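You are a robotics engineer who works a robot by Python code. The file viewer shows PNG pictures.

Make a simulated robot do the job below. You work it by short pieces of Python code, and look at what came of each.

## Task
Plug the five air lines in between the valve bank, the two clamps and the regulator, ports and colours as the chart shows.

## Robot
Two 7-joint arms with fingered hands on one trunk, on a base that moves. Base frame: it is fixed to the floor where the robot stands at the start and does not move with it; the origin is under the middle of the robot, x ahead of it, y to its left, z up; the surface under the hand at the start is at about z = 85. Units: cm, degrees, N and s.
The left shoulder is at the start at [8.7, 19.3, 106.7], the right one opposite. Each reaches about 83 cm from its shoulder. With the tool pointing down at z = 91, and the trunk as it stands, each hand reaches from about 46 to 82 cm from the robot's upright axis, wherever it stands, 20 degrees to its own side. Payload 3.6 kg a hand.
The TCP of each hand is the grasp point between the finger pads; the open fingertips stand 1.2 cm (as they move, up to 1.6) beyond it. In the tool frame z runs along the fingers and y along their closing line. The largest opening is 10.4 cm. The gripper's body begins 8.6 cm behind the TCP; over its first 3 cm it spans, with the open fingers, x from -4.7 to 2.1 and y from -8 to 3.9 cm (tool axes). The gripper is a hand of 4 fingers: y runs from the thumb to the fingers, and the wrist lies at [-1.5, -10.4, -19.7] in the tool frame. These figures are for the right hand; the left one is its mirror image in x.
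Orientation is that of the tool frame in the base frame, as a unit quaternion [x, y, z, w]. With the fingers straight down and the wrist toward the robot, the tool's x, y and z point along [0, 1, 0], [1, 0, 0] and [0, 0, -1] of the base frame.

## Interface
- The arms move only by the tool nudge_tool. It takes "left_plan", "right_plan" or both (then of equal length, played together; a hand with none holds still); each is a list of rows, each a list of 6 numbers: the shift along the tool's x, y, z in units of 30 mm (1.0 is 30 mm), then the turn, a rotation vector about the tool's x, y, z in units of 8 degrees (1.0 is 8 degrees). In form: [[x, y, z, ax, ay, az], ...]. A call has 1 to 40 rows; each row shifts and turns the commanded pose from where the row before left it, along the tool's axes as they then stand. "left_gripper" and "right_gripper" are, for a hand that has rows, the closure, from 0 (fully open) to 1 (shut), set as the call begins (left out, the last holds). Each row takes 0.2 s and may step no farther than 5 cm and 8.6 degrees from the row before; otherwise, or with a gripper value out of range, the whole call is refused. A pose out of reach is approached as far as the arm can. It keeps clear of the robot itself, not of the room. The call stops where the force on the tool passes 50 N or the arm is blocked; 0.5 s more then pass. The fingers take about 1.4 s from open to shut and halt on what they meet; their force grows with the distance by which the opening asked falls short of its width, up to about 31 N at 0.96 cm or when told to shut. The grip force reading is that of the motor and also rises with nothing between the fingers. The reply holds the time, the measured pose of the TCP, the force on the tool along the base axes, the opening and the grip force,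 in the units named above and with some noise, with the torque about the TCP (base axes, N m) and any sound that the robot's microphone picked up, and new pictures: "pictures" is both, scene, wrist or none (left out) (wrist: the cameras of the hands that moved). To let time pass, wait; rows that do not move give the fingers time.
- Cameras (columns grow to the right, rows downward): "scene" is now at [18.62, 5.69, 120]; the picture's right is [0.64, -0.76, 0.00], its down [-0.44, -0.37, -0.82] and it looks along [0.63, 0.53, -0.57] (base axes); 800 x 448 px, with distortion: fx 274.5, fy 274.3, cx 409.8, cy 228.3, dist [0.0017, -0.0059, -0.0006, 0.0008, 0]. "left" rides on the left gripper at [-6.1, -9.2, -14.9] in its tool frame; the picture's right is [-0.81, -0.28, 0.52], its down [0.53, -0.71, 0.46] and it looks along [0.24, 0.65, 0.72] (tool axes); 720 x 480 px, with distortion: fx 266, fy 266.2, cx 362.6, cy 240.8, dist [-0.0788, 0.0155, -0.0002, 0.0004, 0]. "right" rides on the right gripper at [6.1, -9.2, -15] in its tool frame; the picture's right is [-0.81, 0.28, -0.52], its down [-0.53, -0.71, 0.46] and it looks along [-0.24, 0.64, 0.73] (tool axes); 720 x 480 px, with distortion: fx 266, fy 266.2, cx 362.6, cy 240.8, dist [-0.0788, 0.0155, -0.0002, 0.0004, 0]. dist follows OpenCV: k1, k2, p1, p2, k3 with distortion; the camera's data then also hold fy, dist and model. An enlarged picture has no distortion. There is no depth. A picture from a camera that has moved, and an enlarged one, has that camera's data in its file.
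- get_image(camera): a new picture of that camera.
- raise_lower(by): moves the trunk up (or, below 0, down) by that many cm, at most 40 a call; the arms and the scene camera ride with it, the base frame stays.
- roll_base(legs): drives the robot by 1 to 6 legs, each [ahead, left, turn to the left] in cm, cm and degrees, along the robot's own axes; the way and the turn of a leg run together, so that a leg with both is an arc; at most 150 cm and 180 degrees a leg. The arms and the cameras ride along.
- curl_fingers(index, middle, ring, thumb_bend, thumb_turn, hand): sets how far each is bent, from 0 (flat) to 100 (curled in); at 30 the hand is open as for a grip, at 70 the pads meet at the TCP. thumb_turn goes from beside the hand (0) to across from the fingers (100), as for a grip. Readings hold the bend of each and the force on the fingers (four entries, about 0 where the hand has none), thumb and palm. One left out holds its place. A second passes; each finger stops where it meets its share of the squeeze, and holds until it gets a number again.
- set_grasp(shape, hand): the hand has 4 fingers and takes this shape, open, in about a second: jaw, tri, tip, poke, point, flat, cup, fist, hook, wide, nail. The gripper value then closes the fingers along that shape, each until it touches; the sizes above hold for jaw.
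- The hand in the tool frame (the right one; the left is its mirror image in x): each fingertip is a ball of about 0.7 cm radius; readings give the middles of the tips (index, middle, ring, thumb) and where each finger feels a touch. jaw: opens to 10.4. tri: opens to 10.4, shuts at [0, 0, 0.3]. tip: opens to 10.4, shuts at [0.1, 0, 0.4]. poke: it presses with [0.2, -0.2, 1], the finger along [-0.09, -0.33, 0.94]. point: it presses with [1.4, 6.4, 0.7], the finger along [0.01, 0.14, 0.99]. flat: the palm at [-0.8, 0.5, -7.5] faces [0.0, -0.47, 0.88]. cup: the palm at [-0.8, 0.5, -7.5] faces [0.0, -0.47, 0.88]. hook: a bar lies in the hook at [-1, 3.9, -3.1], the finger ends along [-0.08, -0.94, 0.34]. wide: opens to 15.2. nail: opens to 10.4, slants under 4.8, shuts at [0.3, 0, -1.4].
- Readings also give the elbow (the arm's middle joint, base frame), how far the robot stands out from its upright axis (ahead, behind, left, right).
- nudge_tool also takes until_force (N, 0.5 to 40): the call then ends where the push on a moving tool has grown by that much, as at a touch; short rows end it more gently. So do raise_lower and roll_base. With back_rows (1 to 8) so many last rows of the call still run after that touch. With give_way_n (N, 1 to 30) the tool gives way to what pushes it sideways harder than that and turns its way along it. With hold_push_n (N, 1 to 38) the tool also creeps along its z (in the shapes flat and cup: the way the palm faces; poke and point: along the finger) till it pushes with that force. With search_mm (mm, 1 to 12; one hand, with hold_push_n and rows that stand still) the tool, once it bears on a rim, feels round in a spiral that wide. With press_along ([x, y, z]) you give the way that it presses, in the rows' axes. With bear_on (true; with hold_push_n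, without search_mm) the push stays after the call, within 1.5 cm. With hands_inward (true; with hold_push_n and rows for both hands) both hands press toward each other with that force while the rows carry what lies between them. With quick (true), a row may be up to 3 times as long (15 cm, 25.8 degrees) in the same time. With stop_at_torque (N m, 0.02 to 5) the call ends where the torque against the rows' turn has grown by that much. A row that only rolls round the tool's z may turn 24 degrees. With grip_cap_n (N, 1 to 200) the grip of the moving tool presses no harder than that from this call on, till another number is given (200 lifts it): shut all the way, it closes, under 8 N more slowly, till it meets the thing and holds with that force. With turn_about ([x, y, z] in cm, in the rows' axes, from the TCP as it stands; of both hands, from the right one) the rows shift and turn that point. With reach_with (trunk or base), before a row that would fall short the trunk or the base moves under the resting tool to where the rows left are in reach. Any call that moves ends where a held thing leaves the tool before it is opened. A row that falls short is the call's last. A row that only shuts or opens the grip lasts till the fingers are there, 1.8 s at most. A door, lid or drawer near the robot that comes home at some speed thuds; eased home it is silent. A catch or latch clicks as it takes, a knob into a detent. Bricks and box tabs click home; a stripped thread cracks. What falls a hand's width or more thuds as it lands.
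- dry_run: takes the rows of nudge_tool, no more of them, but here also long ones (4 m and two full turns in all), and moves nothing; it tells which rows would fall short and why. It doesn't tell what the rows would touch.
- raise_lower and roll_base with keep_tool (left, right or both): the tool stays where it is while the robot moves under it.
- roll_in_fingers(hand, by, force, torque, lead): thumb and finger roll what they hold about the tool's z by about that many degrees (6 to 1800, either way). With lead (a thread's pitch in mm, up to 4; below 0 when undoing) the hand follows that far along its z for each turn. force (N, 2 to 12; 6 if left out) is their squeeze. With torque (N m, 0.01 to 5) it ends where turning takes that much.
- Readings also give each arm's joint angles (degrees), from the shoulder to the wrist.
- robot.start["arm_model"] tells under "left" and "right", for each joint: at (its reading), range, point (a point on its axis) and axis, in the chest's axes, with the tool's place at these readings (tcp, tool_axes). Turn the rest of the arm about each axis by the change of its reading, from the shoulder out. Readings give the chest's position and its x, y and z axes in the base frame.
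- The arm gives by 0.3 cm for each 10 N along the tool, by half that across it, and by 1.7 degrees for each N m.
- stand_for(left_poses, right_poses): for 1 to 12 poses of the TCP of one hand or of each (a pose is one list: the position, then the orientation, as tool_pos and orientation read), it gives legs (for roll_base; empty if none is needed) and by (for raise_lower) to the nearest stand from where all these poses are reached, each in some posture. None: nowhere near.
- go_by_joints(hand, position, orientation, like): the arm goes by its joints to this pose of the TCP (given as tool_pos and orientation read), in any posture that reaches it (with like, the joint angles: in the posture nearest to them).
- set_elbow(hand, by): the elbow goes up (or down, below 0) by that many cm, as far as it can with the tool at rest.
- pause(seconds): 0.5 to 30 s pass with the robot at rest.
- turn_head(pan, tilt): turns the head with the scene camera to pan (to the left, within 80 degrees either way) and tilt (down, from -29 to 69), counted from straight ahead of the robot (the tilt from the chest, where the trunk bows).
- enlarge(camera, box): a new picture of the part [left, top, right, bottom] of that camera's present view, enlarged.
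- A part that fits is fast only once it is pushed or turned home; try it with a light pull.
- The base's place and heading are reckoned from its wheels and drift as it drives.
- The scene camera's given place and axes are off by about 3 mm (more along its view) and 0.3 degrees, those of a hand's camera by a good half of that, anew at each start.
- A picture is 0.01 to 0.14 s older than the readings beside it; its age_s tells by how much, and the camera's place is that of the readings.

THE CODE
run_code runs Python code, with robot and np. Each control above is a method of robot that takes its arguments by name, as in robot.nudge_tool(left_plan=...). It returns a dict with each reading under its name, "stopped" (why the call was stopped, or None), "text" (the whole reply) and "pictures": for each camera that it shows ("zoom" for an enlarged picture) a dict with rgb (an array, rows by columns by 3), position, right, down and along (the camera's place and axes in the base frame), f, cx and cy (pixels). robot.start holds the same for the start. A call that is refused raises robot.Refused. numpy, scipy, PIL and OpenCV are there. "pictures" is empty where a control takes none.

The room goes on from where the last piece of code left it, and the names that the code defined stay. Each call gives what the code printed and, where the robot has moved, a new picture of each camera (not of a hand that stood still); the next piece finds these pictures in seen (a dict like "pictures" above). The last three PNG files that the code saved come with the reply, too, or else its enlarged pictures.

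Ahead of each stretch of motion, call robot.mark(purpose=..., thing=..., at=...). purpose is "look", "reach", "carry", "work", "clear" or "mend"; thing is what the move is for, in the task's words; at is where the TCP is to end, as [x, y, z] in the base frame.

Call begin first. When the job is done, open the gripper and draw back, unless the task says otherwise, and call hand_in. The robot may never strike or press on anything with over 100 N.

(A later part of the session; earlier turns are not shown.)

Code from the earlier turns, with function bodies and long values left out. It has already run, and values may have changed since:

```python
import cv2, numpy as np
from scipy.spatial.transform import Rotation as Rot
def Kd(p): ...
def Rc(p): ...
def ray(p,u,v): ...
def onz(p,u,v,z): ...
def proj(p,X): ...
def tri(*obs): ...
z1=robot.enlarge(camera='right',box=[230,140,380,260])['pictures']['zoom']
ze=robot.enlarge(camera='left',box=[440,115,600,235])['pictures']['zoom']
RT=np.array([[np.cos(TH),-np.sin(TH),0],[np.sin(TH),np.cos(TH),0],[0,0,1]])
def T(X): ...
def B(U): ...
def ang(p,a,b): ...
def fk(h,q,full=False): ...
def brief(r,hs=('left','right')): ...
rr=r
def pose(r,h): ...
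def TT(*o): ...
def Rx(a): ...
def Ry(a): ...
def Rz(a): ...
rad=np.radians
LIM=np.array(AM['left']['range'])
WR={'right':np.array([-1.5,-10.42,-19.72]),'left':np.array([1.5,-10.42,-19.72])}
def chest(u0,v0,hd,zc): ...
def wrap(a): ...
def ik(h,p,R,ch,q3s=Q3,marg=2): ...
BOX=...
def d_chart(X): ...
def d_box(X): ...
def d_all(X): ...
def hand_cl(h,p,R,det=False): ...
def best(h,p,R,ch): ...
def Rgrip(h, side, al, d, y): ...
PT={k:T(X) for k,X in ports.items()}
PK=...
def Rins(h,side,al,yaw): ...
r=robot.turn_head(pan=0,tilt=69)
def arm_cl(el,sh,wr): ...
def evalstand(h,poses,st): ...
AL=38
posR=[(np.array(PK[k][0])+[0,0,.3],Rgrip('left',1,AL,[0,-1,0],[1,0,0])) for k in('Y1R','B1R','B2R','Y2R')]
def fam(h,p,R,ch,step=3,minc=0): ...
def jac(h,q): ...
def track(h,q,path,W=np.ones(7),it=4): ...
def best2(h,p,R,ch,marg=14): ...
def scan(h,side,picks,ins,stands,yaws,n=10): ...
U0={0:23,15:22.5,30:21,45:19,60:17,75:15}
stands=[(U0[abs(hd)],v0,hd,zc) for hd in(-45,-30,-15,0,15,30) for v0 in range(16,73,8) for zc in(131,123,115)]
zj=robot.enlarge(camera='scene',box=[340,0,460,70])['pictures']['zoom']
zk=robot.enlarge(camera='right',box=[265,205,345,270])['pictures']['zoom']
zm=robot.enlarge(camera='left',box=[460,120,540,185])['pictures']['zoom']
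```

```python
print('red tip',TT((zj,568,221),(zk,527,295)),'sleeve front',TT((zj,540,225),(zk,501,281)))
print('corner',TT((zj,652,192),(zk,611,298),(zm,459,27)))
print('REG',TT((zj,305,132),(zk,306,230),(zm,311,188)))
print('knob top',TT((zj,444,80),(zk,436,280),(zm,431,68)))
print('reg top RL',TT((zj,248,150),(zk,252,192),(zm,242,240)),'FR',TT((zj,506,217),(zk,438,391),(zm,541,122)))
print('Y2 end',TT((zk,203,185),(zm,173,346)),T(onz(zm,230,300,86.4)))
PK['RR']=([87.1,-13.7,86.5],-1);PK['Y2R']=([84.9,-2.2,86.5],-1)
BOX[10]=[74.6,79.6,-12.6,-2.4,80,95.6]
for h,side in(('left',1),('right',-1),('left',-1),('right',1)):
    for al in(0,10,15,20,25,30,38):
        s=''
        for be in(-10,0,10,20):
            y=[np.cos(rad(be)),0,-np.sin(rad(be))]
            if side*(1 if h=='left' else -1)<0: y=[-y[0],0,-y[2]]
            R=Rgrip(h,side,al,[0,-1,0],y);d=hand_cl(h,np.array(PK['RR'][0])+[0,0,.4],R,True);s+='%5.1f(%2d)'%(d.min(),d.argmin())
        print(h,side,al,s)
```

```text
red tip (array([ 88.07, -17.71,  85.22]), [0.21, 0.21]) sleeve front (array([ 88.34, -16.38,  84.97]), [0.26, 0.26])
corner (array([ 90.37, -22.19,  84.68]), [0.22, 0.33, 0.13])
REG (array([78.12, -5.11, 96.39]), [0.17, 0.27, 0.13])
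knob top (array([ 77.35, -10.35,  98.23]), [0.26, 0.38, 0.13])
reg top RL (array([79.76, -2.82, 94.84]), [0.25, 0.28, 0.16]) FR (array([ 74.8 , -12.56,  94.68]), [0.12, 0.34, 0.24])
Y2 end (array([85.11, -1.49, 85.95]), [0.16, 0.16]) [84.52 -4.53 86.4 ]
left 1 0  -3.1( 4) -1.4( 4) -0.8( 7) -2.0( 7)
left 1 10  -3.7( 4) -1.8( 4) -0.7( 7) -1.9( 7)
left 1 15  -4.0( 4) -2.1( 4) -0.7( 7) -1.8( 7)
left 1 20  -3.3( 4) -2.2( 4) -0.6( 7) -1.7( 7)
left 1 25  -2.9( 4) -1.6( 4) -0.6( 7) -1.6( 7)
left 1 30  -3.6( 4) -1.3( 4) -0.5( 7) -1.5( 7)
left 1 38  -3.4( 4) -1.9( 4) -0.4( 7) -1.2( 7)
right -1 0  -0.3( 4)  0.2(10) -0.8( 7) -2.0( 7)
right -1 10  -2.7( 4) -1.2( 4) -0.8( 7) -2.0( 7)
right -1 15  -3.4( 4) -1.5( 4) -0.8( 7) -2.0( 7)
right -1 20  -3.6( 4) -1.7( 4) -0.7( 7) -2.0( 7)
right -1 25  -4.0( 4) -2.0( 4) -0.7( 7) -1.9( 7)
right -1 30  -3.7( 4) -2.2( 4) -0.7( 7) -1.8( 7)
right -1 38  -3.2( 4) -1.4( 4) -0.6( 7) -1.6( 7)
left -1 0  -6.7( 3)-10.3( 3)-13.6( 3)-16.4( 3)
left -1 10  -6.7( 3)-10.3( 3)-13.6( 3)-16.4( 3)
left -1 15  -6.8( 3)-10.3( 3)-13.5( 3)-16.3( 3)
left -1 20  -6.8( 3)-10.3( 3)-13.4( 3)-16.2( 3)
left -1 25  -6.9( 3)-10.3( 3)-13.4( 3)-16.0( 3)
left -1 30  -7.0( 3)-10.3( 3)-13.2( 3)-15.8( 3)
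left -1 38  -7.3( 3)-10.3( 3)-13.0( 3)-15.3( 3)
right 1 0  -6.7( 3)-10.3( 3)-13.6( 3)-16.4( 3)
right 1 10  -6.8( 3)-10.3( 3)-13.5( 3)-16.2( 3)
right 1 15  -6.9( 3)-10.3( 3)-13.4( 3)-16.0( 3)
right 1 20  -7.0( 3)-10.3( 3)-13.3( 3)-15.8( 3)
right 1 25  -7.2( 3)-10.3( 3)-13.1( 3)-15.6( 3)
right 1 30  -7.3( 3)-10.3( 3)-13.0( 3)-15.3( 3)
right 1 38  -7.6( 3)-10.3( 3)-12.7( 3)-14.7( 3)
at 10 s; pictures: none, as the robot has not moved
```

```python
from scipy.spatial.transform import Slerp
def interp(way,n=12):
    out=[]
    for (p0,R0_),(p1,R1) in zip(way[:-1],way[1:]):
        sl=Slerp([0,1],Rot.from_matrix([R0_,R1]))
        for f in np.linspace(0,1,n+1)[1:]: out.append((p0+(p1-p0)*f,sl(f).as_matrix()))
    return out
def sim(h,q,way,ch,n=12,show=4,dense=None):
    pth=dense if dense is not None else interp(way,n)
    o=track(h,q,[(p,R,ch) for p,R in pth])
    sh=ch[1]@np.array([2,19.26*(1 if h=='left' else -1),0])+ch[0]
    mn=[99,99]
    for i,((p,R),row) in enumerate(zip(pth,o)):
        c=arm_cl(row[None,7:10],sh,p+R@WR[h])[0];hc=hand_cl(h,p,R);mn=[min(mn[0],c),min(mn[1],hc)]
        if show and ((i+1)%show==0 or i==len(pth)-1): print(i,np.round(p,1),np.round(row[:7]).astype(int),np.round(row[7:10]),'err',np.round(row[10:],1),'arm %.1f hand %.1f'%(c,hc))
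    if show: print('min arm, hand',np.round(mn,1))
    return o,mn
stR=(15,4,-55,131.45);ch=chest(*stR)
q0=rr['left_joint angles'];t,Rt=fk('left',q0);p0=ch[1]@t+ch[0];Rs=ch[1]@Rt
print(p0)
pk,Rk=posR[0]
fam('left',pk,Rk,ch,step=4)
Ri=Rins('left',1,AL,70);pi=PT['4']+[0,0,1.8]
fam('left',pi,Ri,ch,step=4)
Rm=Rgrip('left',1,AL,[0,-0.707,-0.707],[1,0,0])
o,_=sim('left',q0,[(p0,Rs),(pk+[0,0,15],Rk),(pk,Rk),(pk+[0,0,14],Rk),(pi+[6,0,10],Slerp([0,1],Rot.from_matrix([Rk,Ri]))(0.6).as_matrix()),(pi+[0,0,5],Ri),(pi,Ri)],ch)
```

```text
[ 64.56   2.12 141.78]
sh [ 31.01  14.72 131.2 ] wr [ 64.28  19.72 101.42] hand 0.7
   [ 165   94  142   95  -48  -28 -162] [ 57.  32. 127.] 4.4
   [  76   86 -134   95  -50  -32 -154] [ 58.  30. 128.] 5.3
   [  61   87 -118   95  -50  -32 -155] [ 58.  30. 128.] 5.1
   [  45   87 -102   95  -50  -31 -156] [ 58.  31. 127.] 5.0
   [  30   87  -86   95  -50  -30 -157] [ 58.  31. 127.] 4.9
   [  15   87  -70   95  -49  -30 -158] [ 57.  31. 127.] 4.8
   [   0   87  -54   95  -49  -29 -160] [ 57.  32. 127.] 4.6
   [ -15   86  -38   95  -48  -28 -162] [ 57.  32. 127.] 4.4
   [ -28   83  -22   95  -47  -26 -166] [ 56.  33. 126.] 4.0
   [ 79  18 138  95 -18 -82 -81] [ 56.  -1. 120.] 2.6
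   [  76   86 -134   95  130   32   26] [ 58.  30. 128.] 5.3
   [  61   87 -118   95  130   32   25] [ 58.  30. 128.] 5.1
   [  45   87 -102   95  130   31   24] [ 58.  31. 127.] 5.0
   [ 30  87 -86  95 130  30  23] [ 58.  31. 127.] 4.9
   [ 15  87 -70  95 131  30  22] [ 57.  31. 127.] 4.8
   [  0  87 -54  95 131  29  20] [ 57.  32. 127.] 4.6
   [-15  86 -38  95 132  28  18] [ 57.  32. 127.] 4.4
   [-28  83 -22  95 133  26  14] [ 56.  33. 126.] 4.0
   [-38  77  -6  95 139  21   1] [ 54.  35. 124.] 2.5
   [ 83  22 142  95 158  80  94] [ 57.   1. 122.] 4.0
sh [ 31.01  14.72 131.2 ] wr [ 71.6    6.34 108.28] hand 2.0
   [-64 128  -2  88 121 -79 109] [ 62.  13. 135.] 12.9
   [ 101   74 -142   88   97 -102  117] [ 61.  23. 130.] 11.6
   [  89   77 -126   88   92 -107  117] [ 61.  24. 128.] 10.8
   [  77   78 -110   88   89 -110  117] [ 60.  25. 127.] 10.0
   [  77   -2  110   88 -134  -70   38] [ 49.  -8. 119.] 0.5
   [  89    5  126   88 -155  -61   52] [ 53.  -7. 125.] 5.6
   [  95   75 -134   88  -86  105  -63] [ 61.  24. 129.] 11.3
   [  83   78 -118   88  -89  109  -63] [ 60.  25. 128.] 10.4
   [  70   79 -102   88  -92  112  -63] [ 60.  26. 127.] 9.5
   [  83    1  118   88   37   65 -136] [ 51.  -8. 122.] 3.2
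   [  95   10  134   88   12   58 -119] [ 54.  -6. 128.] 7.9
3 [ 67.9   3.5 128.5] [ 76 115 -45 121 100 -65  36] [ 49.  40. 137.] err [0. 0.] arm 18.1 hand 18.7
7 [ 71.3   5.  115.1] [ 75 121 -77 126  76 -33  62] [ 47.  41. 137.] err [0. 0.] arm 16.8 hand 15.6
11 [ 74.7   6.4 101.8] [  99  115 -121  116   30  -22  109] [ 49.  40. 129.] err [0. 0.] arm 6.5 hand 9.7
15 [74.7  6.4 96.8] [ 113  114 -139  111   17  -20  116] [ 49.  40. 126.] err [0. 0.] arm 3.5 hand 8.8
19 [74.7  6.4 91.8] [ 101  103 -141  106  -25  -20  167] [ 53.  37. 129.] err [1.1 0.2] arm 4.2 hand 5.0
23 [74.7  6.4 86.8] [ 100  102 -141  106  -24  -21  167] [ 54.  36. 129.] err [5.7 1. ] arm 3.2 hand 0.7
27 [74.7  6.4 91.5] [ 101  103 -141  106  -25  -20  167] [ 53.  37. 129.] err [1.5 0.2] arm 4.2 hand 4.7
31 [74.7  6.4 96.1] [  90  106 -127  110  -13  -19  156] [ 52.  38. 130.] err [0. 0.] arm 5.5 hand 8.4
35 [ 74.7   6.4 100.8] [  76  110 -108  115    2  -18  144] [ 51.  38. 133.] err [0. 0.] arm 7.7 hand 9.4
39 [ 72.3  11.3 102.2] [ 45 116 -77 123  42 -33 123] [ 51.  37. 140.] err [0. 0.] arm 12.0 hand 11.0
43 [ 69.9  16.2 103.6] [ 35 119 -63 124  68 -53 111] [ 52.  35. 143.] err [0. 0.] arm 15.3 hand 11.7
47 [ 67.4  21.1 105. ] [ 28 117 -54 119  82 -74 107] [ 53.  34. 143.] err [0. 0.] arm 17.2 hand 12.4
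51 [ 65.4  21.1 103.3] [ 21 107 -45 113  84 -92 111] [ 56.  32. 139.] err [0. 0.] arm 15.5 hand 10.7
55 [ 63.4  21.1 101.6] [  17   94  -37  104   83 -111  115] [ 58.  31. 132.] err [0. 0.] arm 13.1 hand 8.8
59 [ 61.4  21.1 100. ] [ -66  100   36   94   94 -113  118] [ 60.  26. 131.] err [0. 0.] arm 12.7 hand 7.0
63 [61.4 21.1 98.3] [ -66  103   30   92   96 -107  118] [ 61.  25. 131.] err [0. 0.] arm 12.6 hand 5.3
67 [61.4 21.1 96.6] [ -66  108   24   90  100 -100  117] [ 61.  22. 132.] err [0. 0.] arm 12.6 hand 3.6
71 [61.4 21.1 95. ] [-66 116  14  88 108 -91 115] [ 62.  19. 133.] err [0. 0.] arm 12.6 hand 2.0
min arm, hand [2.8 0.7]
at 10 s; pictures: none, as the robot has not moved
```

```python
def swv(el,sh,wr):
    n=(wr-sh)/np.linalg.norm(wr-sh);up=np.array([0,0,1.])-n*n[2];up/=np.linalg.norm(up);lf=np.cross(up,n)
    return np.degrees(np.arctan2((el-sh)@lf,(el-sh)@up))
QF=np.arange(-141,142,3.)
def rng(h,p,R,ch,s6,minc=2,marg=6):
    o=ik(h,p,R,ch,QF,marg)
    if o is None: return 0,None
    q,sh,wr=o;c=arm_cl(q[:,7:],sh,wr);g=(c>minc)&(q[:,5]*s6>12)
    if not g.any(): return 0,None
    q=q[g];ph=swv(q[:,7:],sh,wr);bb=(0,None)
    for m in(q[:,1]<90,q[:,1]>=90):
        for m2 in (q[:,2]<0,q[:,2]>=0) if m.any() and (q[m,1]<90).all() else (m,):
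            k=m&m2
            if k.sum()>1:
                w=ph[k].max()-ph[k].min()
                if w>bb[0]: bb=(w,q[k][k.sum()//2])
    return bb
res=[]
for hd in(-90,-75,-60,-45,-30,-15,0):
    for v0 in range(-12,41,8):
        for zc in(131,125,119,113):
            ch=chest({0:23,15:22,30:20.5,45:18,60:15,75:13,90:12}[-hd],v0,hd,zc)
            for s6 in(-1,1):
                a=[rng('left',p,R,ch,s6) for p,R in posR]
                if min(x[0] for x in a)<=0: continue
                b=[max((rng('left',PT[k]+[0,0,1.8],Rins('left',1,AL,y),ch,s6)[0],y) for y in ys) for k,ys in(('4',(40,60,80)),('2',(40,60,80)),('RO',(20,40,60)),('RS',(0,20,40,60)))]
                res.append((round(min([x[0] for x in a]+[x[0] for x in b])),hd,v0,zc,s6,[round(x[0]) for x in a],[(round(x),y) for x,y in b],np.round(a[0][1][:7]).astype(int)))
res.sort(key=lambda a:-a[0])
for x in res[:25]: print(x)
```

```text
(75, -90, 12, 119, -1, [85, 83, 75, 75], [(85, 40), (80, 40), (136, 20), (127, 40)], array([   3,  110, -102,  110,  -55,  -73, -104]))
(75, -90, 12, 119, 1, [85, 83, 75, 75], [(88, 80), (90, 60), (136, 20), (122, 0)], array([   3,  110, -102,  110,  125,   73,   76]))
(71, -60, -4, 125, 1, [71, 76, 76, 82], [(101, 40), (102, 60), (89, 60), (89, 60)], array([ 14, 105, -87, 102, 110,  48,  55]))
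(69, -90, 12, 125, -1, [84, 84, 81, 69], [(85, 60), (100, 40), (116, 40), (116, 0)], array([   2,  102,  -99,  104,  -50,  -68, -111]))
(69, -90, 12, 125, 1, [84, 84, 81, 69], [(85, 60), (100, 40), (107, 60), (106, 40)], array([  2, 102, -99, 104, 130,  68,  69]))
(68, -60, 4, 125, 1, [71, 74, 76, 120], [(68, 80), (86, 80), (83, 60), (70, 60)], array([134,  59, 141, 109, 131,  63,  60]))
(67, -75, 12, 125, 1, [70, 79, 68, 83], [(87, 80), (67, 60), (93, 40), (92, 40)], array([ 22, 106, -90, 109, 132,  47,  43]))
(66, -75, 12, 119, 1, [94, 93, 77, 80], [(66, 80), (68, 80), (90, 60), (87, 40)], array([ 20, 118, -87, 117, 127,  50,  53]))
(65, -90, 20, 119, 1, [80, 73, 79, 65], [(100, 80), (87, 60), (96, 60), (99, 40)], array([ 12, 116, -93, 115, 132,  58,  65]))
(65, -75, 4, 119, -1, [69, 65, 77, 66], [(67, 40), (96, 40), (124, 60), (105, 20)], array([   5,  115,  -93,  111,  -63,  -66, -112]))
(65, -75, 4, 119, 1, [69, 65, 77, 66], [(67, 40), (100, 60), (106, 20), (98, 60)], array([  5, 115, -93, 111, 117,  66,  68]))
(64, -90, 28, 119, 1, [70, 77, 76, 64], [(82, 80), (105, 80), (80, 20), (93, 20)], array([ 17, 117, -81, 115, 146,  47,  50]))
(63, -60, -4, 119, -1, [75, 86, 81, 76], [(92, 40), (90, 60), (105, 40), (63, 60)], array([  14,  117,  -87,  110,  -74,  -54, -118]))
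(62, -90, 20, 119, -1, [80, 73, 79, 65], [(62, 60), (86, 40), (112, 20), (115, 0)], array([  12,  116,  -93,  115,  -48,  -58, -115]))
(62, -75, 4, 125, -1, [73, 80, 82, 62], [(100, 60), (94, 40), (110, 20), (111, 0)], array([   7,  105,  -93,  104,  -60,  -59, -120]))
(62, -75, 4, 125, 1, [73, 80, 82, 62], [(85, 60), (94, 40), (102, 60), (88, 40)], array([  7, 105, -93, 104, 120,  59,  60]))
(62, -75, 12, 125, -1, [64, 79, 68, 125], [(86, 60), (67, 60), (62, 40), (63, 40)], array([  18,  106,  -87,  109,  -48,  -48, -136]))
(62, -60, -4, 125, -1, [71, 76, 76, 82], [(122, 60), (102, 60), (71, 60), (62, 60)], array([  14,  105,  -87,  102,  -70,  -48, -125]))
(61, -60, -12, 119, -1, [64, 61, 69, 79], [(86, 60), (86, 60), (131, 60), (117, 60)], array([   7,  112,  -96,   99,  -80,  -67, -107]))
(61, -60, -12, 119, 1, [64, 61, 69, 79], [(108, 80), (106, 60), (116, 40), (74, 60)], array([  7, 112, -96,  99, 100,  67,  73]))
(60, -75, 12, 119, -1, [87, 93, 77, 76], [(66, 80), (68, 80), (101, 20), (60, 40)], array([  20,  118,  -87,  117,  -53,  -50, -127]))
(57, -90, 20, 125, 1, [67, 61, 62, 57], [(86, 60), (85, 60), (90, 40), (101, 20)], array([  9, 106, -90, 107, 138,  56,  57]))
(56, -90, 20, 125, -1, [67, 100, 62, 57], [(62, 80), (85, 60), (56, 20), (107, 0)], array([   9,  106,  -90,  107,  -42,  -56, -123]))
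(51, -60, -12, 125, -1, [56, 53, 51, 83], [(130, 40), (107, 40), (126, 40), (114, 20)], array([   5,  103,  -93,   92,  -78,  -60, -111]))
(51, -60, -12, 125, 1, [56, 53, 51, 83], [(130, 40), (107, 40), (114, 20), (82, 60)], array([  5, 103, -93,  92, 102,  60,  69]))
at 10 s; pictures: none, as the robot has not moved
```

```python
stR=(13,8,-75,122);ch=chest(*stR)
ch1=chest(13,8,-75,131.45)
t,Rt=fk('left',q0);p0=ch1[1]@t+ch1[0];Rs=ch1[1]@Rt
q1=track('left',q0,[(p0-[0,0,9.45*f],Rs,chest(13,8,-75,131.45-9.45*f)) for f in np.linspace(0,1,10)])[-1][:7]
p1=p0-[0,0,9.45];print(p1,q1)
fam('left',pk,Rk,ch,step=4,minc=2)
for yw in(40,60):
    Ri=Rins('left',1,AL,yw)
    o,_=sim('left',q1,[(p1,Rs),(pk+[0,0,15],Rk),(pk,Rk),(pk+[0,0,14],Rk),(pi+[6,0,10],Slerp([0,1],Rot.from_matrix([Rk,Ri]))(0.6).as_matrix()),(pi+[0,0,5],Ri),(pi,Ri)],ch,show=6)
```

```text
[ 58.93 -10.71 132.33] [ 55.14 113.19   9.67 106.29 114.83 -91.95  18.89]
sh [ 32.58   9.33 121.38] wr [ 64.28  19.72 101.42] hand 0.7
   [ 147   64  118  111  -50  -71 -110] [ 63.   7. 128.] 6.6
   [168  67 106 111 126  63  63] [ 63.  12. 129.] 6.7
   [138  61 122 111 132  75  73] [ 63.   5. 126.] 6.3
   [  68  119 -122  111  -59  -34 -142] [ 57.  27. 129.] 5.0
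   [  38  113 -106  111  -59  -46 -130] [ 60.  21. 130.] 6.5
   [  13  112  -90  111  -57  -55 -123] [ 62.  16. 130.] 6.7
   [ -12  113  -74  111  -54  -63 -117] [ 63.  12. 129.] 6.7
   [ -42  119  -58  111  -48  -75 -107] [ 63.   5. 126.] 6.3
   [  68  119 -122  111  121   34   38] [ 57.  27. 129.] 5.0
   [  38  113 -106  111  121   46   50] [ 60.  21. 130.] 6.5
   [ 13 112 -90 111 123  55  57] [ 62.  16. 130.] 6.7
   [-12 113 -74 111 126  63  63] [ 63.  12. 129.] 6.7
   [-42 119 -58 111 132  75  73] [ 63.   5. 126.] 6.3
5 [ 66.8  -2.2 117.1] [113 135 -64 128  96 -69  38] [ 51.  35. 121.] err [0. 0.] arm 1.7 hand 15.6
11 [ 74.7   6.4 101.8] [ 30 140 -96 123 108  37  69] [ 53.  20. 143.] err [0. 0.] arm 10.3 hand 9.7
17 [74.7  6.4 94.3] [ 30 126 -98 119 117  44  57] [ 58.  20. 137.] err [0. 0.] arm 7.4 hand 7.3
23 [74.7  6.4 86.8] [  30  112 -101  111  122   49   52] [ 61.  19. 130.] err [0. 0.] arm 6.7 hand 0.7
29 [74.7  6.4 93.8] [ 30 125 -99 119 118  44  57] [ 58.  20. 137.] err [0. 0.] arm 7.3 hand 6.8
35 [ 74.7   6.4 100.8] [ 30 138 -96 123 110  38  67] [ 53.  20. 142.] err [0. 0.] arm 9.8 hand 9.4
41 [ 71.1  13.8 102.9] [-40 146 -94 127 111  68  97] [ 57.  -5. 134.] err [2.8 0.4] arm 10.5 hand 11.2
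47 [ 67.4  21.1 105. ] [-40 146 -97 125 100  42 100] [ 57.  -5. 134.] err [6.6 0.8] arm 10.6 hand 12.1
53 [ 64.4  21.1 102.5] [ -40  146 -102  138  110   33   79] [ 57.  -5. 135.] err [13.9  3.5] arm 10.7 hand 9.7
59 [ 61.4  21.1 100. ] [  45  123  -72  127   84 -102  109] [ 58.  22. 135.] err [0. 0.] arm 7.8 hand 7.0
65 [61.4 21.1 97.5] [  44  119  -74  126   83 -100  111] [ 59.  21. 133.] err [0. 0.] arm 7.0 hand 4.5
71 [61.4 21.1 95. ] [ 43 115 -76 124  81 -98 113] [ 60.  21. 131.] err [0. 0.] arm 6.4 hand 2.0
min arm, hand [-0.   0.7]
5 [ 66.8  -2.2 117.1] [113 135 -64 128  96 -69  38] [ 51.  35. 121.] err [0. 0.] arm 1.7 hand 15.6
11 [ 74.7   6.4 101.8] [ 30 140 -96 123 108  37  69] [ 53.  20. 143.] err [0. 0.] arm 10.3 hand 9.7
17 [74.7  6.4 94.3] [ 30 126 -98 119 117  44  57] [ 58.  20. 137.] err [0. 0.] arm 7.4 hand 7.3
23 [74.7  6.4 86.8] [  30  112 -101  111  122   49   52] [ 61.  19. 130.] err [0. 0.] arm 6.7 hand 0.7
29 [74.7  6.4 93.8] [ 30 125 -99 119 118  44  57] [ 58.  20. 137.] err [0. 0.] arm 7.3 hand 6.8
35 [ 74.7   6.4 100.8] [ 30 138 -96 123 110  38  67] [ 53.  20. 142.] err [0. 0.] arm 9.8 hand 9.4
41 [ 71.1  13.8 102.9] [ 30 145 -94 122 147   5  34] [ 51.  19. 145.] err [5.2 0.8] arm 13.9 hand 11.5
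47 [ 67.4  21.1 105. ] [  24  145 -102  101  147  -27   32] [ 51.  17. 145.] err [13.   3.7] arm 14.3 hand 12.6
53 [ 64.4  21.1 102.5] [103 145 -67  79  86 -72  -7] [ 46.  37. 125.] err [26.6 67.3] arm 5.8 hand 9.9
59 [ 61.4  21.1 100. ] [  55  120  -78  114   95 -108  111] [ 58.  24. 132.] err [0. 0.] arm 9.5 hand 7.0
65 [61.4 21.1 97.5] [  55  117  -81  113   94 -105  112] [ 59.  23. 131.] err [0. 0.] arm 8.8 hand 4.5
71 [61.4 21.1 95. ] [  54  114  -83  111   93 -103  114] [ 60.  22. 130.] err [0. 0.] arm 8.1 hand 2.0
min arm, hand [-0.   0.7]
at 10 s; pictures: none, as the robot has not moved
```

```python
def fkw(h,q,ch):
    t,Rt=fk(h,q);return ch[1]@t+ch[0],Rot.from_matrix(ch[1]@Rt).as_matrix()
def near(h,p,R,ch,q,w=np.array([1,1,1,1,.5,.5,.5]),minc=3,marg=8,ph0=None,n=1):
    o=ik(h,p,R,ch,np.arange(-141,142,1.5),marg)
    if o is None: return None
    Q,sh,wr=o;c=arm_cl(Q[:,7:],sh,wr)
    cost=np.linalg.norm((Q[:,:7]-q)*w,axis=1)+30*np.maximum(0,minc-c)
    if ph0 is not None: cost+=1.5*np.abs(swv(Q[:,7:],sh,wr)-ph0)
    i=cost.argmin();return Q[i,:7]
from scipy.interpolate import CubicSpline,PchipInterpolator
def curve(pts,f):
    pts=np.array(pts,float);s=np.r_[0,np.cumsum(np.linalg.norm(np.diff(pts,axis=0),axis=1))];s/=s[-1]
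    return PchipInterpolator(s,pts)(f)
def sstep(f,a=0,b=1):
    x=np.clip((f-a)/(b-a),0,1);return x*x*(3-2*x)
def jpath(h,qa,qb,pts,ch,Ra,Rb,a=0,b=1,n=60,lin=False):
    f=np.linspace(0,1,n+1);P=curve(pts,f);out=[]
    Ea=Rot.from_matrix(Ra@fkw(h,qa,ch)[1].T).as_rotvec();Eb=Rot.from_matrix(Rb@fkw(h,qb,ch)[1].T).as_rotvec()
    for fi,p in zip(f,P):
        g=np.clip((fi-a)/(b-a),0,1) if lin else sstep(fi,a,b)
        R=Rot.from_rotvec(Ea*(1-g)+Eb*g).as_matrix()@fkw(h,qa+(qb-qa)*g,ch)[1];out.append((p,R))
    return out[1:]
for stR in((13,8,-75,125),(15,0,-60,125),(12,12,-90,125)):
    print('=====',stR);ch=chest(*stR);ch1=chest(*stR[:3],131.45);dz=131.45-stR[3]
    t,Rt=fk('left',q0);p0=ch1[1]@t+ch1[0];Rs=ch1[1]@Rt
    q1=track('left',q0,[(p0-[0,0,dz*f],Rs,chest(*stR[:3],131.45-dz*f)) for f in np.linspace(0,1,10)])[-1][:7];p1=p0-[0,0,dz]
    pa=pk+[0,0,10]
    qa=near('left',pa,Rk,ch,np.array([20,115,-90,110,120,50,55]),ph0=0)
    o,_=sim('left',q1,None,ch,dense=jpath('left',q1,qa,[p1,pa],ch,Rs,Rk,n=30)+interp([(pa,Rk),(pk,Rk)],6),show=6)
    qk=o[-1,:7]
    Ri=Rins('left',1,AL,50);pb=pi+[0,0,4]
    qb=near('left',pb,Ri,ch,np.array([30,115,-76,120,85,-95,110]),ph0=10)
    o,_=sim('left',qk,None,ch,dense=jpath('left',qk,qb,[pk,pk+[0,0,7],pb+[6,-5,0],pb],ch,Rk,Ri,0.15,1,n=48)+interp([(pb,Ri),(pi,Ri)],6),show=6)
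```

```text
===== (13, 8, -75, 125)
5 [ 62.1  -7.3 127.6] [ 88 112 -33 113 111 -87  18] [ 59.  27. 130.] err [0. 0.] arm 9.7 hand 21.3
11 [ 65.2  -3.9 119.9] [ 97 126 -61 114 116 -71  19] [ 54.  33. 128.] err [0. 0.] arm 9.0 hand 17.4
17 [ 68.4  -0.4 112.2] [ 99 138 -81 119 110 -51  34] [ 49.  37. 127.] err [0. 0.] arm 8.1 hand 15.8
23 [ 71.5   3.  104.5] [ 96 145 -99 125  79 -28  66] [ 46.  38. 128.] err [0. 0.] arm 6.9 hand 11.0
29 [74.7  6.4 96.8] [ 110  147 -116  118   53  -24   80] [ 45.  39. 121.] err [0. 0.] arm -0.3 hand 8.8
35 [74.7  6.4 86.8] [ 126  147 -133  107   42  -18   77] [ 45.  37. 114.] err [0. 0.] arm -5.0 hand 0.7
min arm, hand [-5.6  0.7]
5 [74.7  6.4 90.8] [ 120  147 -126  112   45  -21   79] [ 45.  38. 116.] err [0. 0.] arm -4.6 hand 4.1
11 [74.7  6.4 93.8] [ 116  146 -120  117   46  -30   82] [ 45.  38. 118.] err [0. 0.] arm -2.3 hand 7.2
17 [73.9  7.6 95.8] [ 113  143 -112  124   46  -51   91] [ 46.  38. 120.] err [0. 0.] arm 0.6 hand 7.6
23 [71.9 10.5 97.5] [ 106  138 -104  128   51  -73   97] [ 49.  37. 123.] err [0. 0.] arm 4.4 hand 8.4
29 [69.3 13.9 98.7] [ 99 130 -98 127  60 -93 100] [ 52.  34. 126.] err [0. 0.] arm 6.9 hand 8.3
35 [66.9 16.7 99. ] [  94  121  -98  121   68 -109  103] [ 56.  31. 127.] err [0. 0.] arm 7.6 hand 7.1
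41 [64.3 19.  99. ] [  81  114  -96  115   77 -115  108] [ 59.  27. 128.] err [0. 0.] arm 8.8 hand 6.2
47 [61.4 21.1 99. ] [  73  113  -95  117   82 -115  112] [ 59.  26. 129.] err [0. 0.] arm 8.8 hand 6.0
53 [61.4 21.1 95. ] [  72  108 -100  113   81 -108  114] [ 60.  24. 128.] err [0. 0.] arm 8.0 hand 2.0
min arm, hand [-5.7  1.3]
===== (15, 0, -60, 125)
5 [ 66.3  -3.7 127.6] [ 85 110 -30 114 109 -86  20] [ 55.  29. 130.] err [0. 0.] arm 10.2 hand 20.4
11 [ 68.4  -1.2 119.9] [ 93 123 -58 117 113 -67  22] [ 50.  33. 129.] err [0. 0.] arm 10.0 hand 17.2
17 [ 70.5   1.4 112.2] [ 95 132 -78 121 108 -47  34] [ 46.  36. 128.] err [0. 0.] arm 10.0 hand 15.0
23 [ 72.6   3.9 104.5] [ 91 136 -96 124  85 -24  59] [ 44.  36. 129.] err [0. 0.] arm 7.0 hand 11.1
29 [74.7  6.4 96.8] [ 104  134 -116  118   59  -17   74] [ 44.  37. 123.] err [0. 0.] arm 0.8 hand 8.8
35 [74.7  6.4 86.8] [ 123  134 -138  106   47  -12   74] [ 45.  35. 116.] err [0. 0.] arm -5.8 hand 0.7
min arm, hand [-5.8  0.7]
5 [74.7  6.4 90.8] [ 116  134 -130  112   50  -14   75] [ 44.  36. 119.] err [0. 0.] arm -3.3 hand 4.1
11 [74.7  6.4 93.8] [ 113  134 -122  117   51  -25   78] [ 44.  36. 120.] err [0. 0.] arm -1.5 hand 7.2
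17 [73.9  7.6 95.8] [ 110  132 -112  124   51  -48   88] [ 45.  36. 121.] err [0. 0.] arm 1.3 hand 7.6
23 [71.9 10.5 97.5] [ 105  127 -103  127   55  -74   96] [ 48.  35. 124.] err [0. 0.] arm 4.8 hand 8.4
29 [69.3 13.9 98.7] [100 119 -97 126  61 -96 100] [ 51.  33. 125.] err [0. 0.] arm 6.3 hand 8.0
35 [66.9 16.7 99. ] [  95  111  -97  121   66 -112  102] [ 55.  30. 126.] err [0. 0.] arm 6.9 hand 7.0
41 [64.3 19.  99. ] [  64  105  -79  117   75 -114  106] [ 58.  26. 129.] err [0. 0.] arm 9.0 hand 6.3
47 [61.4 21.1 99. ] [  55  106  -77  120   77 -114  109] [ 58.  26. 129.] err [0. 0.] arm 8.5 hand 6.0
53 [61.4 21.1 95. ] [  53  101  -80  116   75 -110  112] [ 59.  24. 127.] err [0. 0.] arm 7.6 hand 2.0
min arm, hand [-5.6  1.3]
===== (12, 12, -90, 125)
5 [ 56.2 -13.1 127.6] [ 93 115 -37 114 113 -89  17] [ 60.  20. 129.] err [0. 0.] arm 9.3 hand 20.3
11 [ 60.8  -8.2 119.9] [103 133 -63 116 116 -75  21] [ 56.  29. 126.] err [0. 0.] arm 7.6 hand 14.7
17 [ 65.4  -3.3 112.2] [138 145 -80 121  90 -88  41] [ 51.  30. 112.] err [0. 0.] arm -6.2 hand 13.6
23 [ 70.1   1.5 104.5] [ 162  145  -74  121   65 -106   48] [ 51.  23. 105.] err [8.7 1.5] arm -6.3 hand 10.2
29 [74.7  6.4 96.8] [162 145 -80  95  54 -83  33] [ 51.  23. 104.] err [13.4  2. ] arm -6.2 hand 8.8
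35 [74.7  6.4 86.8] [162 145 -87  81  56 -69  26] [ 51.  22. 104.] err [17.6  2.5] arm -6.1 hand 0.7
min arm, hand [-6.4  0.7]
5 [74.7  6.4 90.8] [162 145 -87  81  56 -69  26] [ 51.  22. 104.] err [15.6  2.1] arm -6.1 hand 4.1
11 [74.7  6.4 93.8] [162 145 -87  82  56 -69  26] [ 51.  22. 104.] err [14.5  2. ] arm -6.1 hand 7.3
17 [73.9  7.6 95.8] [162 145 -87  80  56 -69  26] [ 51.  22. 104.] err [14.9  9. ] arm -6.1 hand 7.7
23 [71.9 10.5 97.5] [162 145 -87  75  56 -69  26] [ 51.  22. 104.] err [17.3 22.2] arm -6.1 hand 8.4
29 [69.3 13.9 98.7] [137 145 -87  71  56 -84  21] [ 51.  30. 112.] err [17.5 11.5] arm -6.3 hand 8.3
35 [66.9 16.7 99. ] [ 132  145 -107   71   38  -86   41] [ 51.  30. 113.] err [23.   1.8] arm -6.0 hand 6.7
41 [64.3 19.  99. ] [ 121  145 -126   71   40  -86   61] [ 51.  32. 116.] err [27.2  2.6] arm -3.0 hand 6.0
47 [61.4 21.1 99. ] [ 116  145 -133   71   42  -86   69] [ 51.  33. 118.] err [28.8  2.8] arm -1.1 hand 6.0
53 [61.4 21.1 95. ] [  86  123 -116  111   79 -108  111] [ 59.  24. 128.] err [0. 0.] arm 7.5 hand 2.0
min arm, hand [-6.3  1.3]
at 10 s; pictures: none, as the robot has not moved
```

```python
def leg_to(r,u,v,hd):
    x,y,a=r['robot x, y, heading'];tg=B([u,v,0])[:2];th=rad(wrap(hd+8.3-a))
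    d=Rz(np.array(-rad(a)))[:2,:2]@(tg-np.array([x,y]))
    V=np.eye(2) if abs(th)<1e-4 else np.array([[np.sin(th),-(1-np.cos(th))],[1-np.cos(th),np.sin(th)]])/th
    al=np.linalg.solve(V,d);return [float(al[0]),float(al[1]),float(np.degrees(th))]
lg=leg_to(r,13,10,-75);print(lg)
robot.mark(purpose='reach',thing='yellow air line, right end (step side-on to the table)',at=[float(a) for a in B([59,-9,136])])
r=robot.roll_base(legs=[lg]);brief(r);print(r['stands out'])
```

```text
[3.297535175238624, 16.926339553859478, -66.7]
t 13.9 stopped None chest [11.11, 13.29, 131.37] base [11.84, 11.59, -68.8]
left pos [59.47, -1.69, 141.8] F [0.4, -0.4, 0.2] open 10.39 ff 0.0 [0.1, 0.0, 0.1, 0.0, 0.0, 0.0] bend [30.0, 93.0, 95.0, 30.0, 97.0]
   tips [[-0.09, 5.77, 0.2], [0.9, -0.2, -4.69], [2.56, -0.73, -5.57], [-0.1, -6.01, 0.23]] q [35.1, 116.4, 11.5, 103.4, 115.6, -85.2, 17.2] elb [53.58, 32.35, 145.19]
right pos [29.96, -26.04, 146.13] F [0.0, -0.5, 0.0] open 10.42 ff 0.0 [0.0, 0.1, 0.0, 0.1, 0.0, 0.0] bend [30.0, 93.0, 95.0, 30.0, 97.0]
   tips [[-0.01, 5.81, 0.21], [-0.88, -0.24, -4.68], [-2.45, -0.73, -5.52], [-0.02, -6.05, 0.18]] q [135.4, 10.6, -74.7, 75.7, -92.9, 105.4, -115.3] elb [-0.09, -19.2, 151.17]
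[48.7, 26.0, 54.2, 29.3]
at 14 s; pictures: scene, right, left
```

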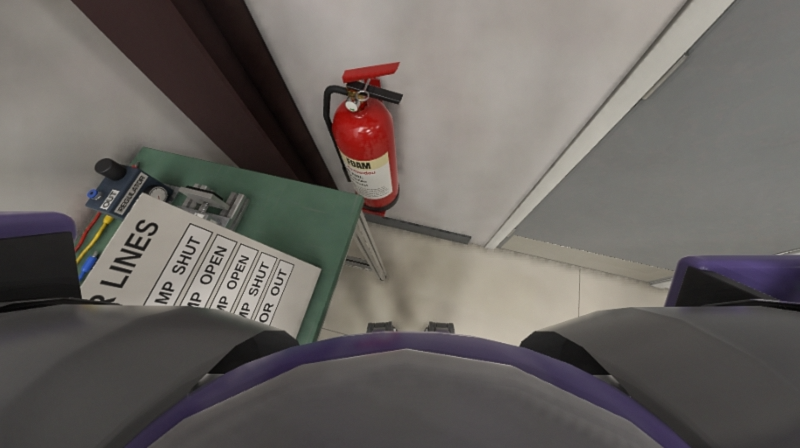

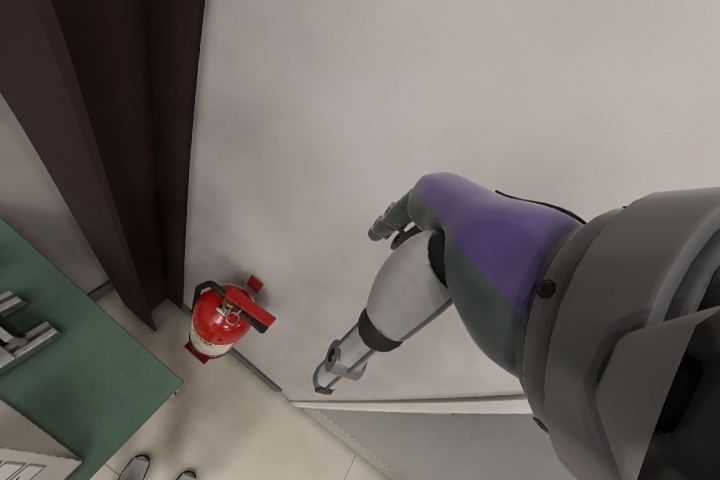

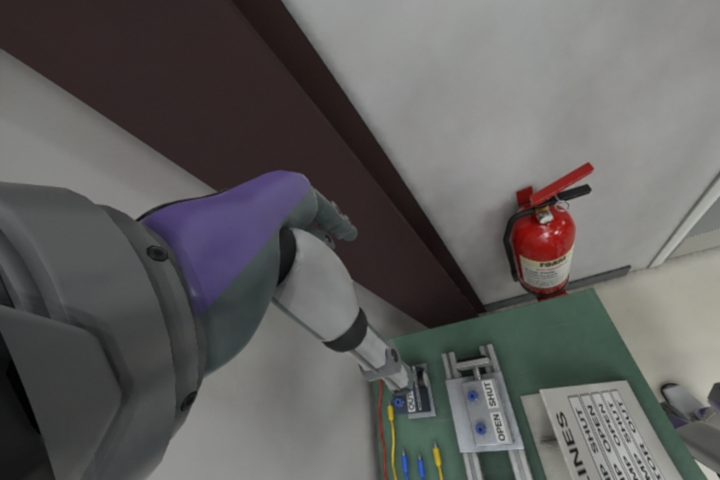

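```python
P2=dict(seen)
zn=robot.enlarge(camera='left',box=[350,330,575,480])['pictures']['zoom']
zo=robot.enlarge(camera='left',box=[530,280,720,480])['pictures']['zoom']
r=robot.raise_lower(by=-6.4);brief(r);print(r['chest axes'],r['stands out'])
```

```text
t 15.2 stopped None chest [12.58, 9.15, 125.25] base [11.85, 11.6, -68.8]
left pos [59.36, -1.4, 135.48] F [-0.3, 0.0, -0.5] open 10.39 ff 0.1 [0.0, 0.0, 0.0, 0.0, 0.0, 0.1] bend [30.0, 93.0, 95.0, 30.0, 97.0]
   tips [[-0.09, 5.77, 0.2], [0.9, -0.2, -4.69], [2.56, -0.73, -5.57], [-0.1, -6.01, 0.23]] q [57.9, 107.7, 14.9, 107.4, 111.7, -98.6, 21.4] elb [57.26, 28.81, 134.32]
right pos [29.79, -25.73, 139.9] F [0.0, -0.1, 0.5] open 10.42 ff 0.1 [0.0, 0.0, 0.1, 0.1, 0.1, 0.1] bend [30.0, 93.0, 95.0, 30.0, 97.0]
   tips [[-0.01, 5.81, 0.21], [-0.88, -0.24, -4.68], [-2.45, -0.73, -5.52], [-0.02, -6.05, 0.18]] q [148.2, 11.5, -68.4, 83.6, -92.0, 111.6, -108.4] elb [0.76, -23.33, 144.46]
[[0.3417, -0.8736, -0.3465], [0.9313, 0.3643, 0.0002], [0.1261, -0.3227, 0.9381]] [48.5, 26.0, 55.8, 30.0]
at 15 s; pictures: scene, right, left, 032_zoom.png, 033_zoom.png
```

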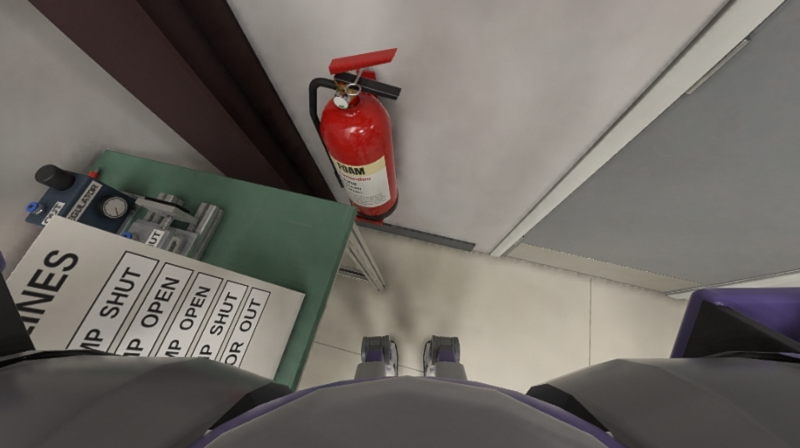

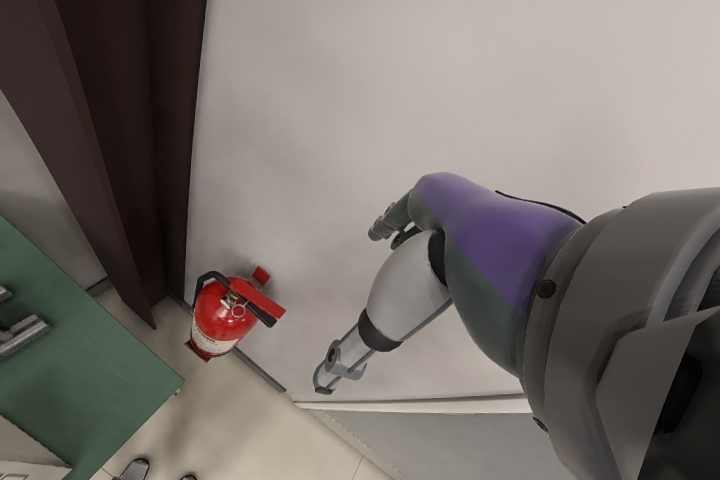

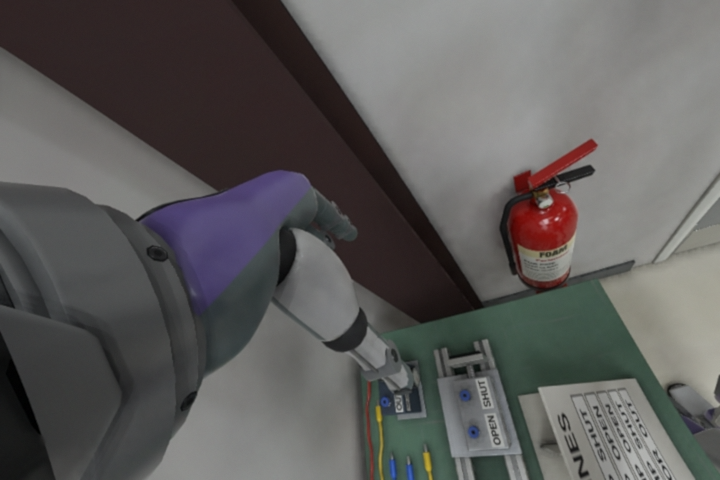

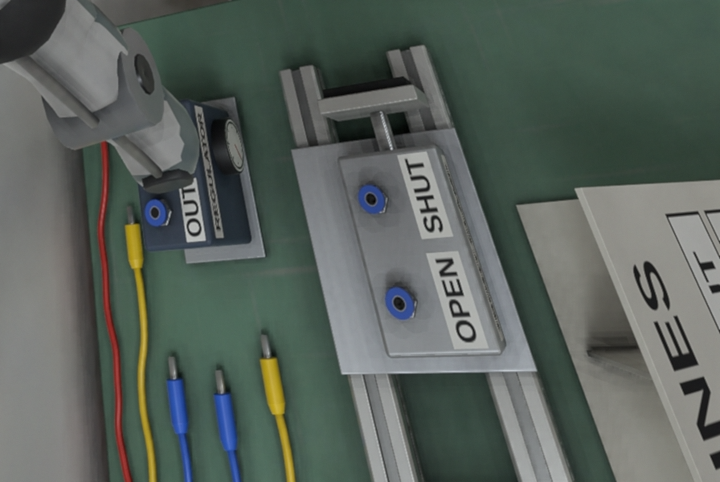

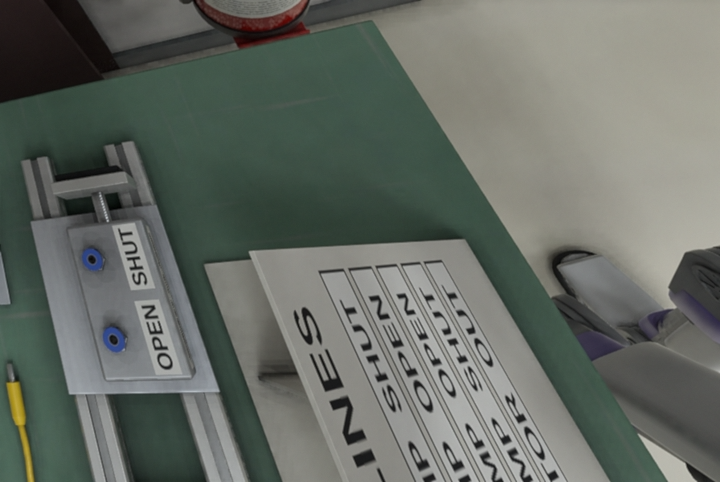

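```python
print(T(zn['position']))
for k,(u,v),z in(('RO',(400,302),94.0),('RS',(372,199),94.0),('REG',(156,212),96.8)): print(k,T(onz(zn,u,v,z)),PT[k])
print('chartTR',T(onz(zn,577,189,111.5)))
for k,(u,v) in dict(Y1tip=(264,333),Y1s0=(269,358),Y1s1=(276,401),Y1e=(279,414),B1tip=(219,368),B2tip=(172,355),Y2tip=(130,206),Y2e=(136,267),red=(105,200),edge=(93,300),edge2=(108,470),foot=(518,205)).items(): print(k,T(onz(zn,u,v,85.8)))
print('corner NR',T(onz(zo,372,21,85.2)),'near edge',T(onz(zo,668,478,85.2)),'chart BR',T(onz(zo,465,240,85.4)))
print('tri old/new', TT((zn,400,302),(zc,287,269),(ze,337,309)),TT((zn,264,333),(zc,302,164),(z1,273,262)))
Rr=P2['right'];print('wall foot by right cam',T(onz(Rr,95,297,0)),T(onz(Rr,113,287,0)),'pillar',T(onz(Rr,155,331,0)))
```

```text
[ 50.47  -2.64 156.66]
RO [62.51  0.68 94.  ] [62.51  1.4  94.6 ]
RS [62.44 -5.04 94.  ] [62.49 -4.32 94.56]
REG [77.49 -5.77 96.8 ] [77.31 -4.59 97.27]
chartTR [ 50.25  -3.81 111.5 ]
Y1tip [74.77  2.44 85.8 ]
Y1s0 [74.76  3.95 85.8 ]
Y1s1 [74.86  6.44 85.8 ]
Y1e [74.82  7.17 85.8 ]
B1tip [78.94  4.42 85.8 ]
B2tip [82.79  3.49 85.8 ]
Y2tip [84.92 -7.05 85.8 ]
Y2e [85.06 -2.53 85.8 ]
red [87.39 -7.78 85.8 ]
edge [89.6  -0.49 85.8 ]
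edge2 [89.64 10.35 85.8 ]
foot [54.14 -3.92 85.8 ]
corner NR [ 31.99 -21.91  85.2 ] near edge [32.29 10.3  85.2 ] chart BR [35.06 -3.6  85.4 ]
Traceback (most recent call last):
  File "code12", line 3, in TT
    X,e=tri(*o);return T(X),e
        ~~~^^^^
  File "code2", line 25, in tri
    o,w=ray(p,u,v);M=np.eye(3)-np.outer(w,w);A+=M;b+=M@o;rs.append((o,M))
        ~~~^^^^^^^
  File "code2", line 12, in ray
    K,d=Kd(p)
        ~~^^^
  File "code2", line 7, in Kd
    K=np.array([[p['f'],0,p['cx']],[0,p.get('fy',p['f']),p['cy']],[0,0,1.]])
                 ~^^^^^
TypeError: 'int' object is not subscriptable
at 15 s; pictures: none, as the robot has not moved
```

```python
Rr=P2['right'];print('wall foot by right cam',T(onz(Rr,95,297,0)),T(onz(Rr,113,287,0)),'pillar',T(onz(Rr,155,331,0)))
# table frame now shifted so that the model keeps its numbers
OFF=np.array([0,-0.7,0.0])
def T(X): return np.array(X,float)@RT-OFF
def B(U): return (np.array(U,float)+OFF)@RT.T
def tpose(r,h):
    p,R=pose(r,h);return T(p),RT.T@R
def tchest(r): return T(r['chest position']),RT.T@Rot.from_matrix(np.array(r['chest axes']).T).as_matrix()
def quat(R): return [float(a) for a in Rot.from_matrix(RT@R).as_quat()]
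def L3(p): return [round(float(a),3) for a in B(p)]
ch=tchest(r);print(ch[0])
qn=np.array(r['left_joint angles']);pn,Rn=tpose(r,'left');print(pn,fkw('left',qn,ch)[0])
ZT=85.3
pk=np.array([74.8,6.1,86.3])
def jline(h,qa,qb,ch,n=10):
    sh=ch[1]@np.array([2,19.26*(1 if h=='left' else -1),0])+ch[0]
    for f in np.linspace(0,1,n+1):
        q=qa+(qb-qa)*f;t,Rt,pts,_=fk(h,q,True);p=ch[1]@t+ch[0];R=ch[1]@Rt;el=ch[1]@pts[3]+ch[0]
        print('%.1f'%f,np.round(p,1),np.round(q).astype(int),np.round(el),'arm %.1f hand %.1f'%(arm_cl(el[None],sh,p+R@WR[h])[0],hand_cl(h,p,R)))
fam('left',pk,Rk,ch,step=3,minc=2)
pa=pk+[0,0,10]
qa=near('left',pa,Rk,ch,np.array([20,115,-90,110,120,50,55]),ph0=0);print(qa)
jline('left',qn,qa,ch)
```

```text
wall foot by right cam [ 92.32 -27.38   0.  ] [ 91.51 -35.14   0.  ] pillar [ 61.9  -33.12   0.  ]
[ 13.77   7.94 125.25]
[ 58.54  -9.25 135.48] [ 58.32  -9.38 135.51]
sh [ 32.95  10.46 124.56] wr [ 64.38  19.42 100.92] hand 0.7
   [ 152   71  122  107  -48  -66 -117] [ 64.  11. 129.] 6.2
   [ 130   65  134  107  -44  -75 -109] [ 64.   6. 126.] 6.1
   [158  72 118 107 131  65  61] [ 64.  12. 129.] 6.2
   [138  68 130 107 134  71  68] [ 64.   8. 127.] 6.1
   [  95  121 -138  107  -52  -28 -158] [ 57.  31. 126.] 4.3
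   [  67  110 -126  107  -55  -42 -140] [ 61.  25. 129.] 6.2
   [  49  107 -114  107  -55  -48 -134] [ 62.  21. 130.] 6.2
   [  32  105 -102  107  -54  -52 -130] [ 63.  19. 130.] 6.2
   [  16  105  -90  107  -53  -56 -127] [ 63.  17. 130.] 6.2
   [   0  105  -78  107  -52  -59 -124] [ 64.  15. 130.] 6.2
   [ -16  107  -66  107  -50  -63 -120] [ 64.  13. 129.] 6.2
   [ -35  110  -54  107  -47  -68 -115] [ 64.   9. 128.] 6.2
   [ -62  121  -42  107  -39  -80 -102] [ 63.   2. 124.] 5.9
   [  83  115 -134  107  125   35   32] [ 59.  28. 128.] 5.6
   [  61  109 -122  107  125   44   42] [ 61.  23. 129.] 6.2
   [  43  106 -110  107  126   49   47] [ 62.  21. 130.] 6.2
   [ 27 105 -98 107 127  53  51] [ 63.  18. 130.] 6.2
   [ 11 105 -86 107 128  57  54] [ 63.  16. 130.] 6.2
   [ -5 106 -74 107 129  60  57] [ 64.  14. 129.] 6.2
   [-22 108 -62 107 131  65  61] [ 64.  12. 129.] 6.2
   [-42 112 -50 107 134  71  68] [ 64.   8. 127.] 6.1
[ 23.16 123.67 -94.5  119.31 121.82  49.32  57.7 ]
0.0 [ 58.3  -9.4 135.5] [ 58 108  15 107 112 -99  21] [ 61.  21. 134.] arm 11.6 hand 27.3
0.1 [ 58.5 -14.7 131. ] [ 54 109   4 109 113 -84  25] [ 61.  21. 135.] arm 11.8 hand 24.4
0.2 [ 59.  -18.7 125.6] [ 51 111  -7 110 114 -69  29] [ 61.  20. 135.] arm 12.0 hand 21.9
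0.3 [ 59.8 -21.1 119.8] [ 47 112 -18 111 115 -54  32] [ 61.  20. 136.] arm 12.1 hand 19.8
0.4 [ 61.1 -21.9 113.8] [ 44 114 -29 112 116 -39  36] [ 61.  19. 136.] arm 12.3 hand 18.5
0.5 [ 62.9 -21.  108.2] [ 41 116 -40 113 117 -25  40] [ 61.  19. 136.] arm 12.4 hand 14.6
0.6 [ 65.1 -18.4 103.1] [ 37 117 -51 115 118 -10  43] [ 61.  19. 137.] arm 12.5 hand 7.9
0.7 [ 67.7 -14.2  99. ] [ 34 119 -62 116 119   5  47] [ 60.  18. 137.] arm 12.3 hand 1.7
0.8 [70.3 -8.4 96.2] [ 30 120 -73 117 120  20  50] [ 60.  18. 138.] arm 11.0 hand -0.4
0.9 [72.8 -1.5 95.2] [ 27 122 -84 118 121  35  54] [ 60.  18. 139.] arm 9.9 hand 2.2
1.0 [74.8  6.1 96.3] [ 23 124 -94 119 122  49  58] [ 60.  18. 139.] arm 8.9 hand 8.7
at 15 s; pictures: none, as the robot has not moved
```

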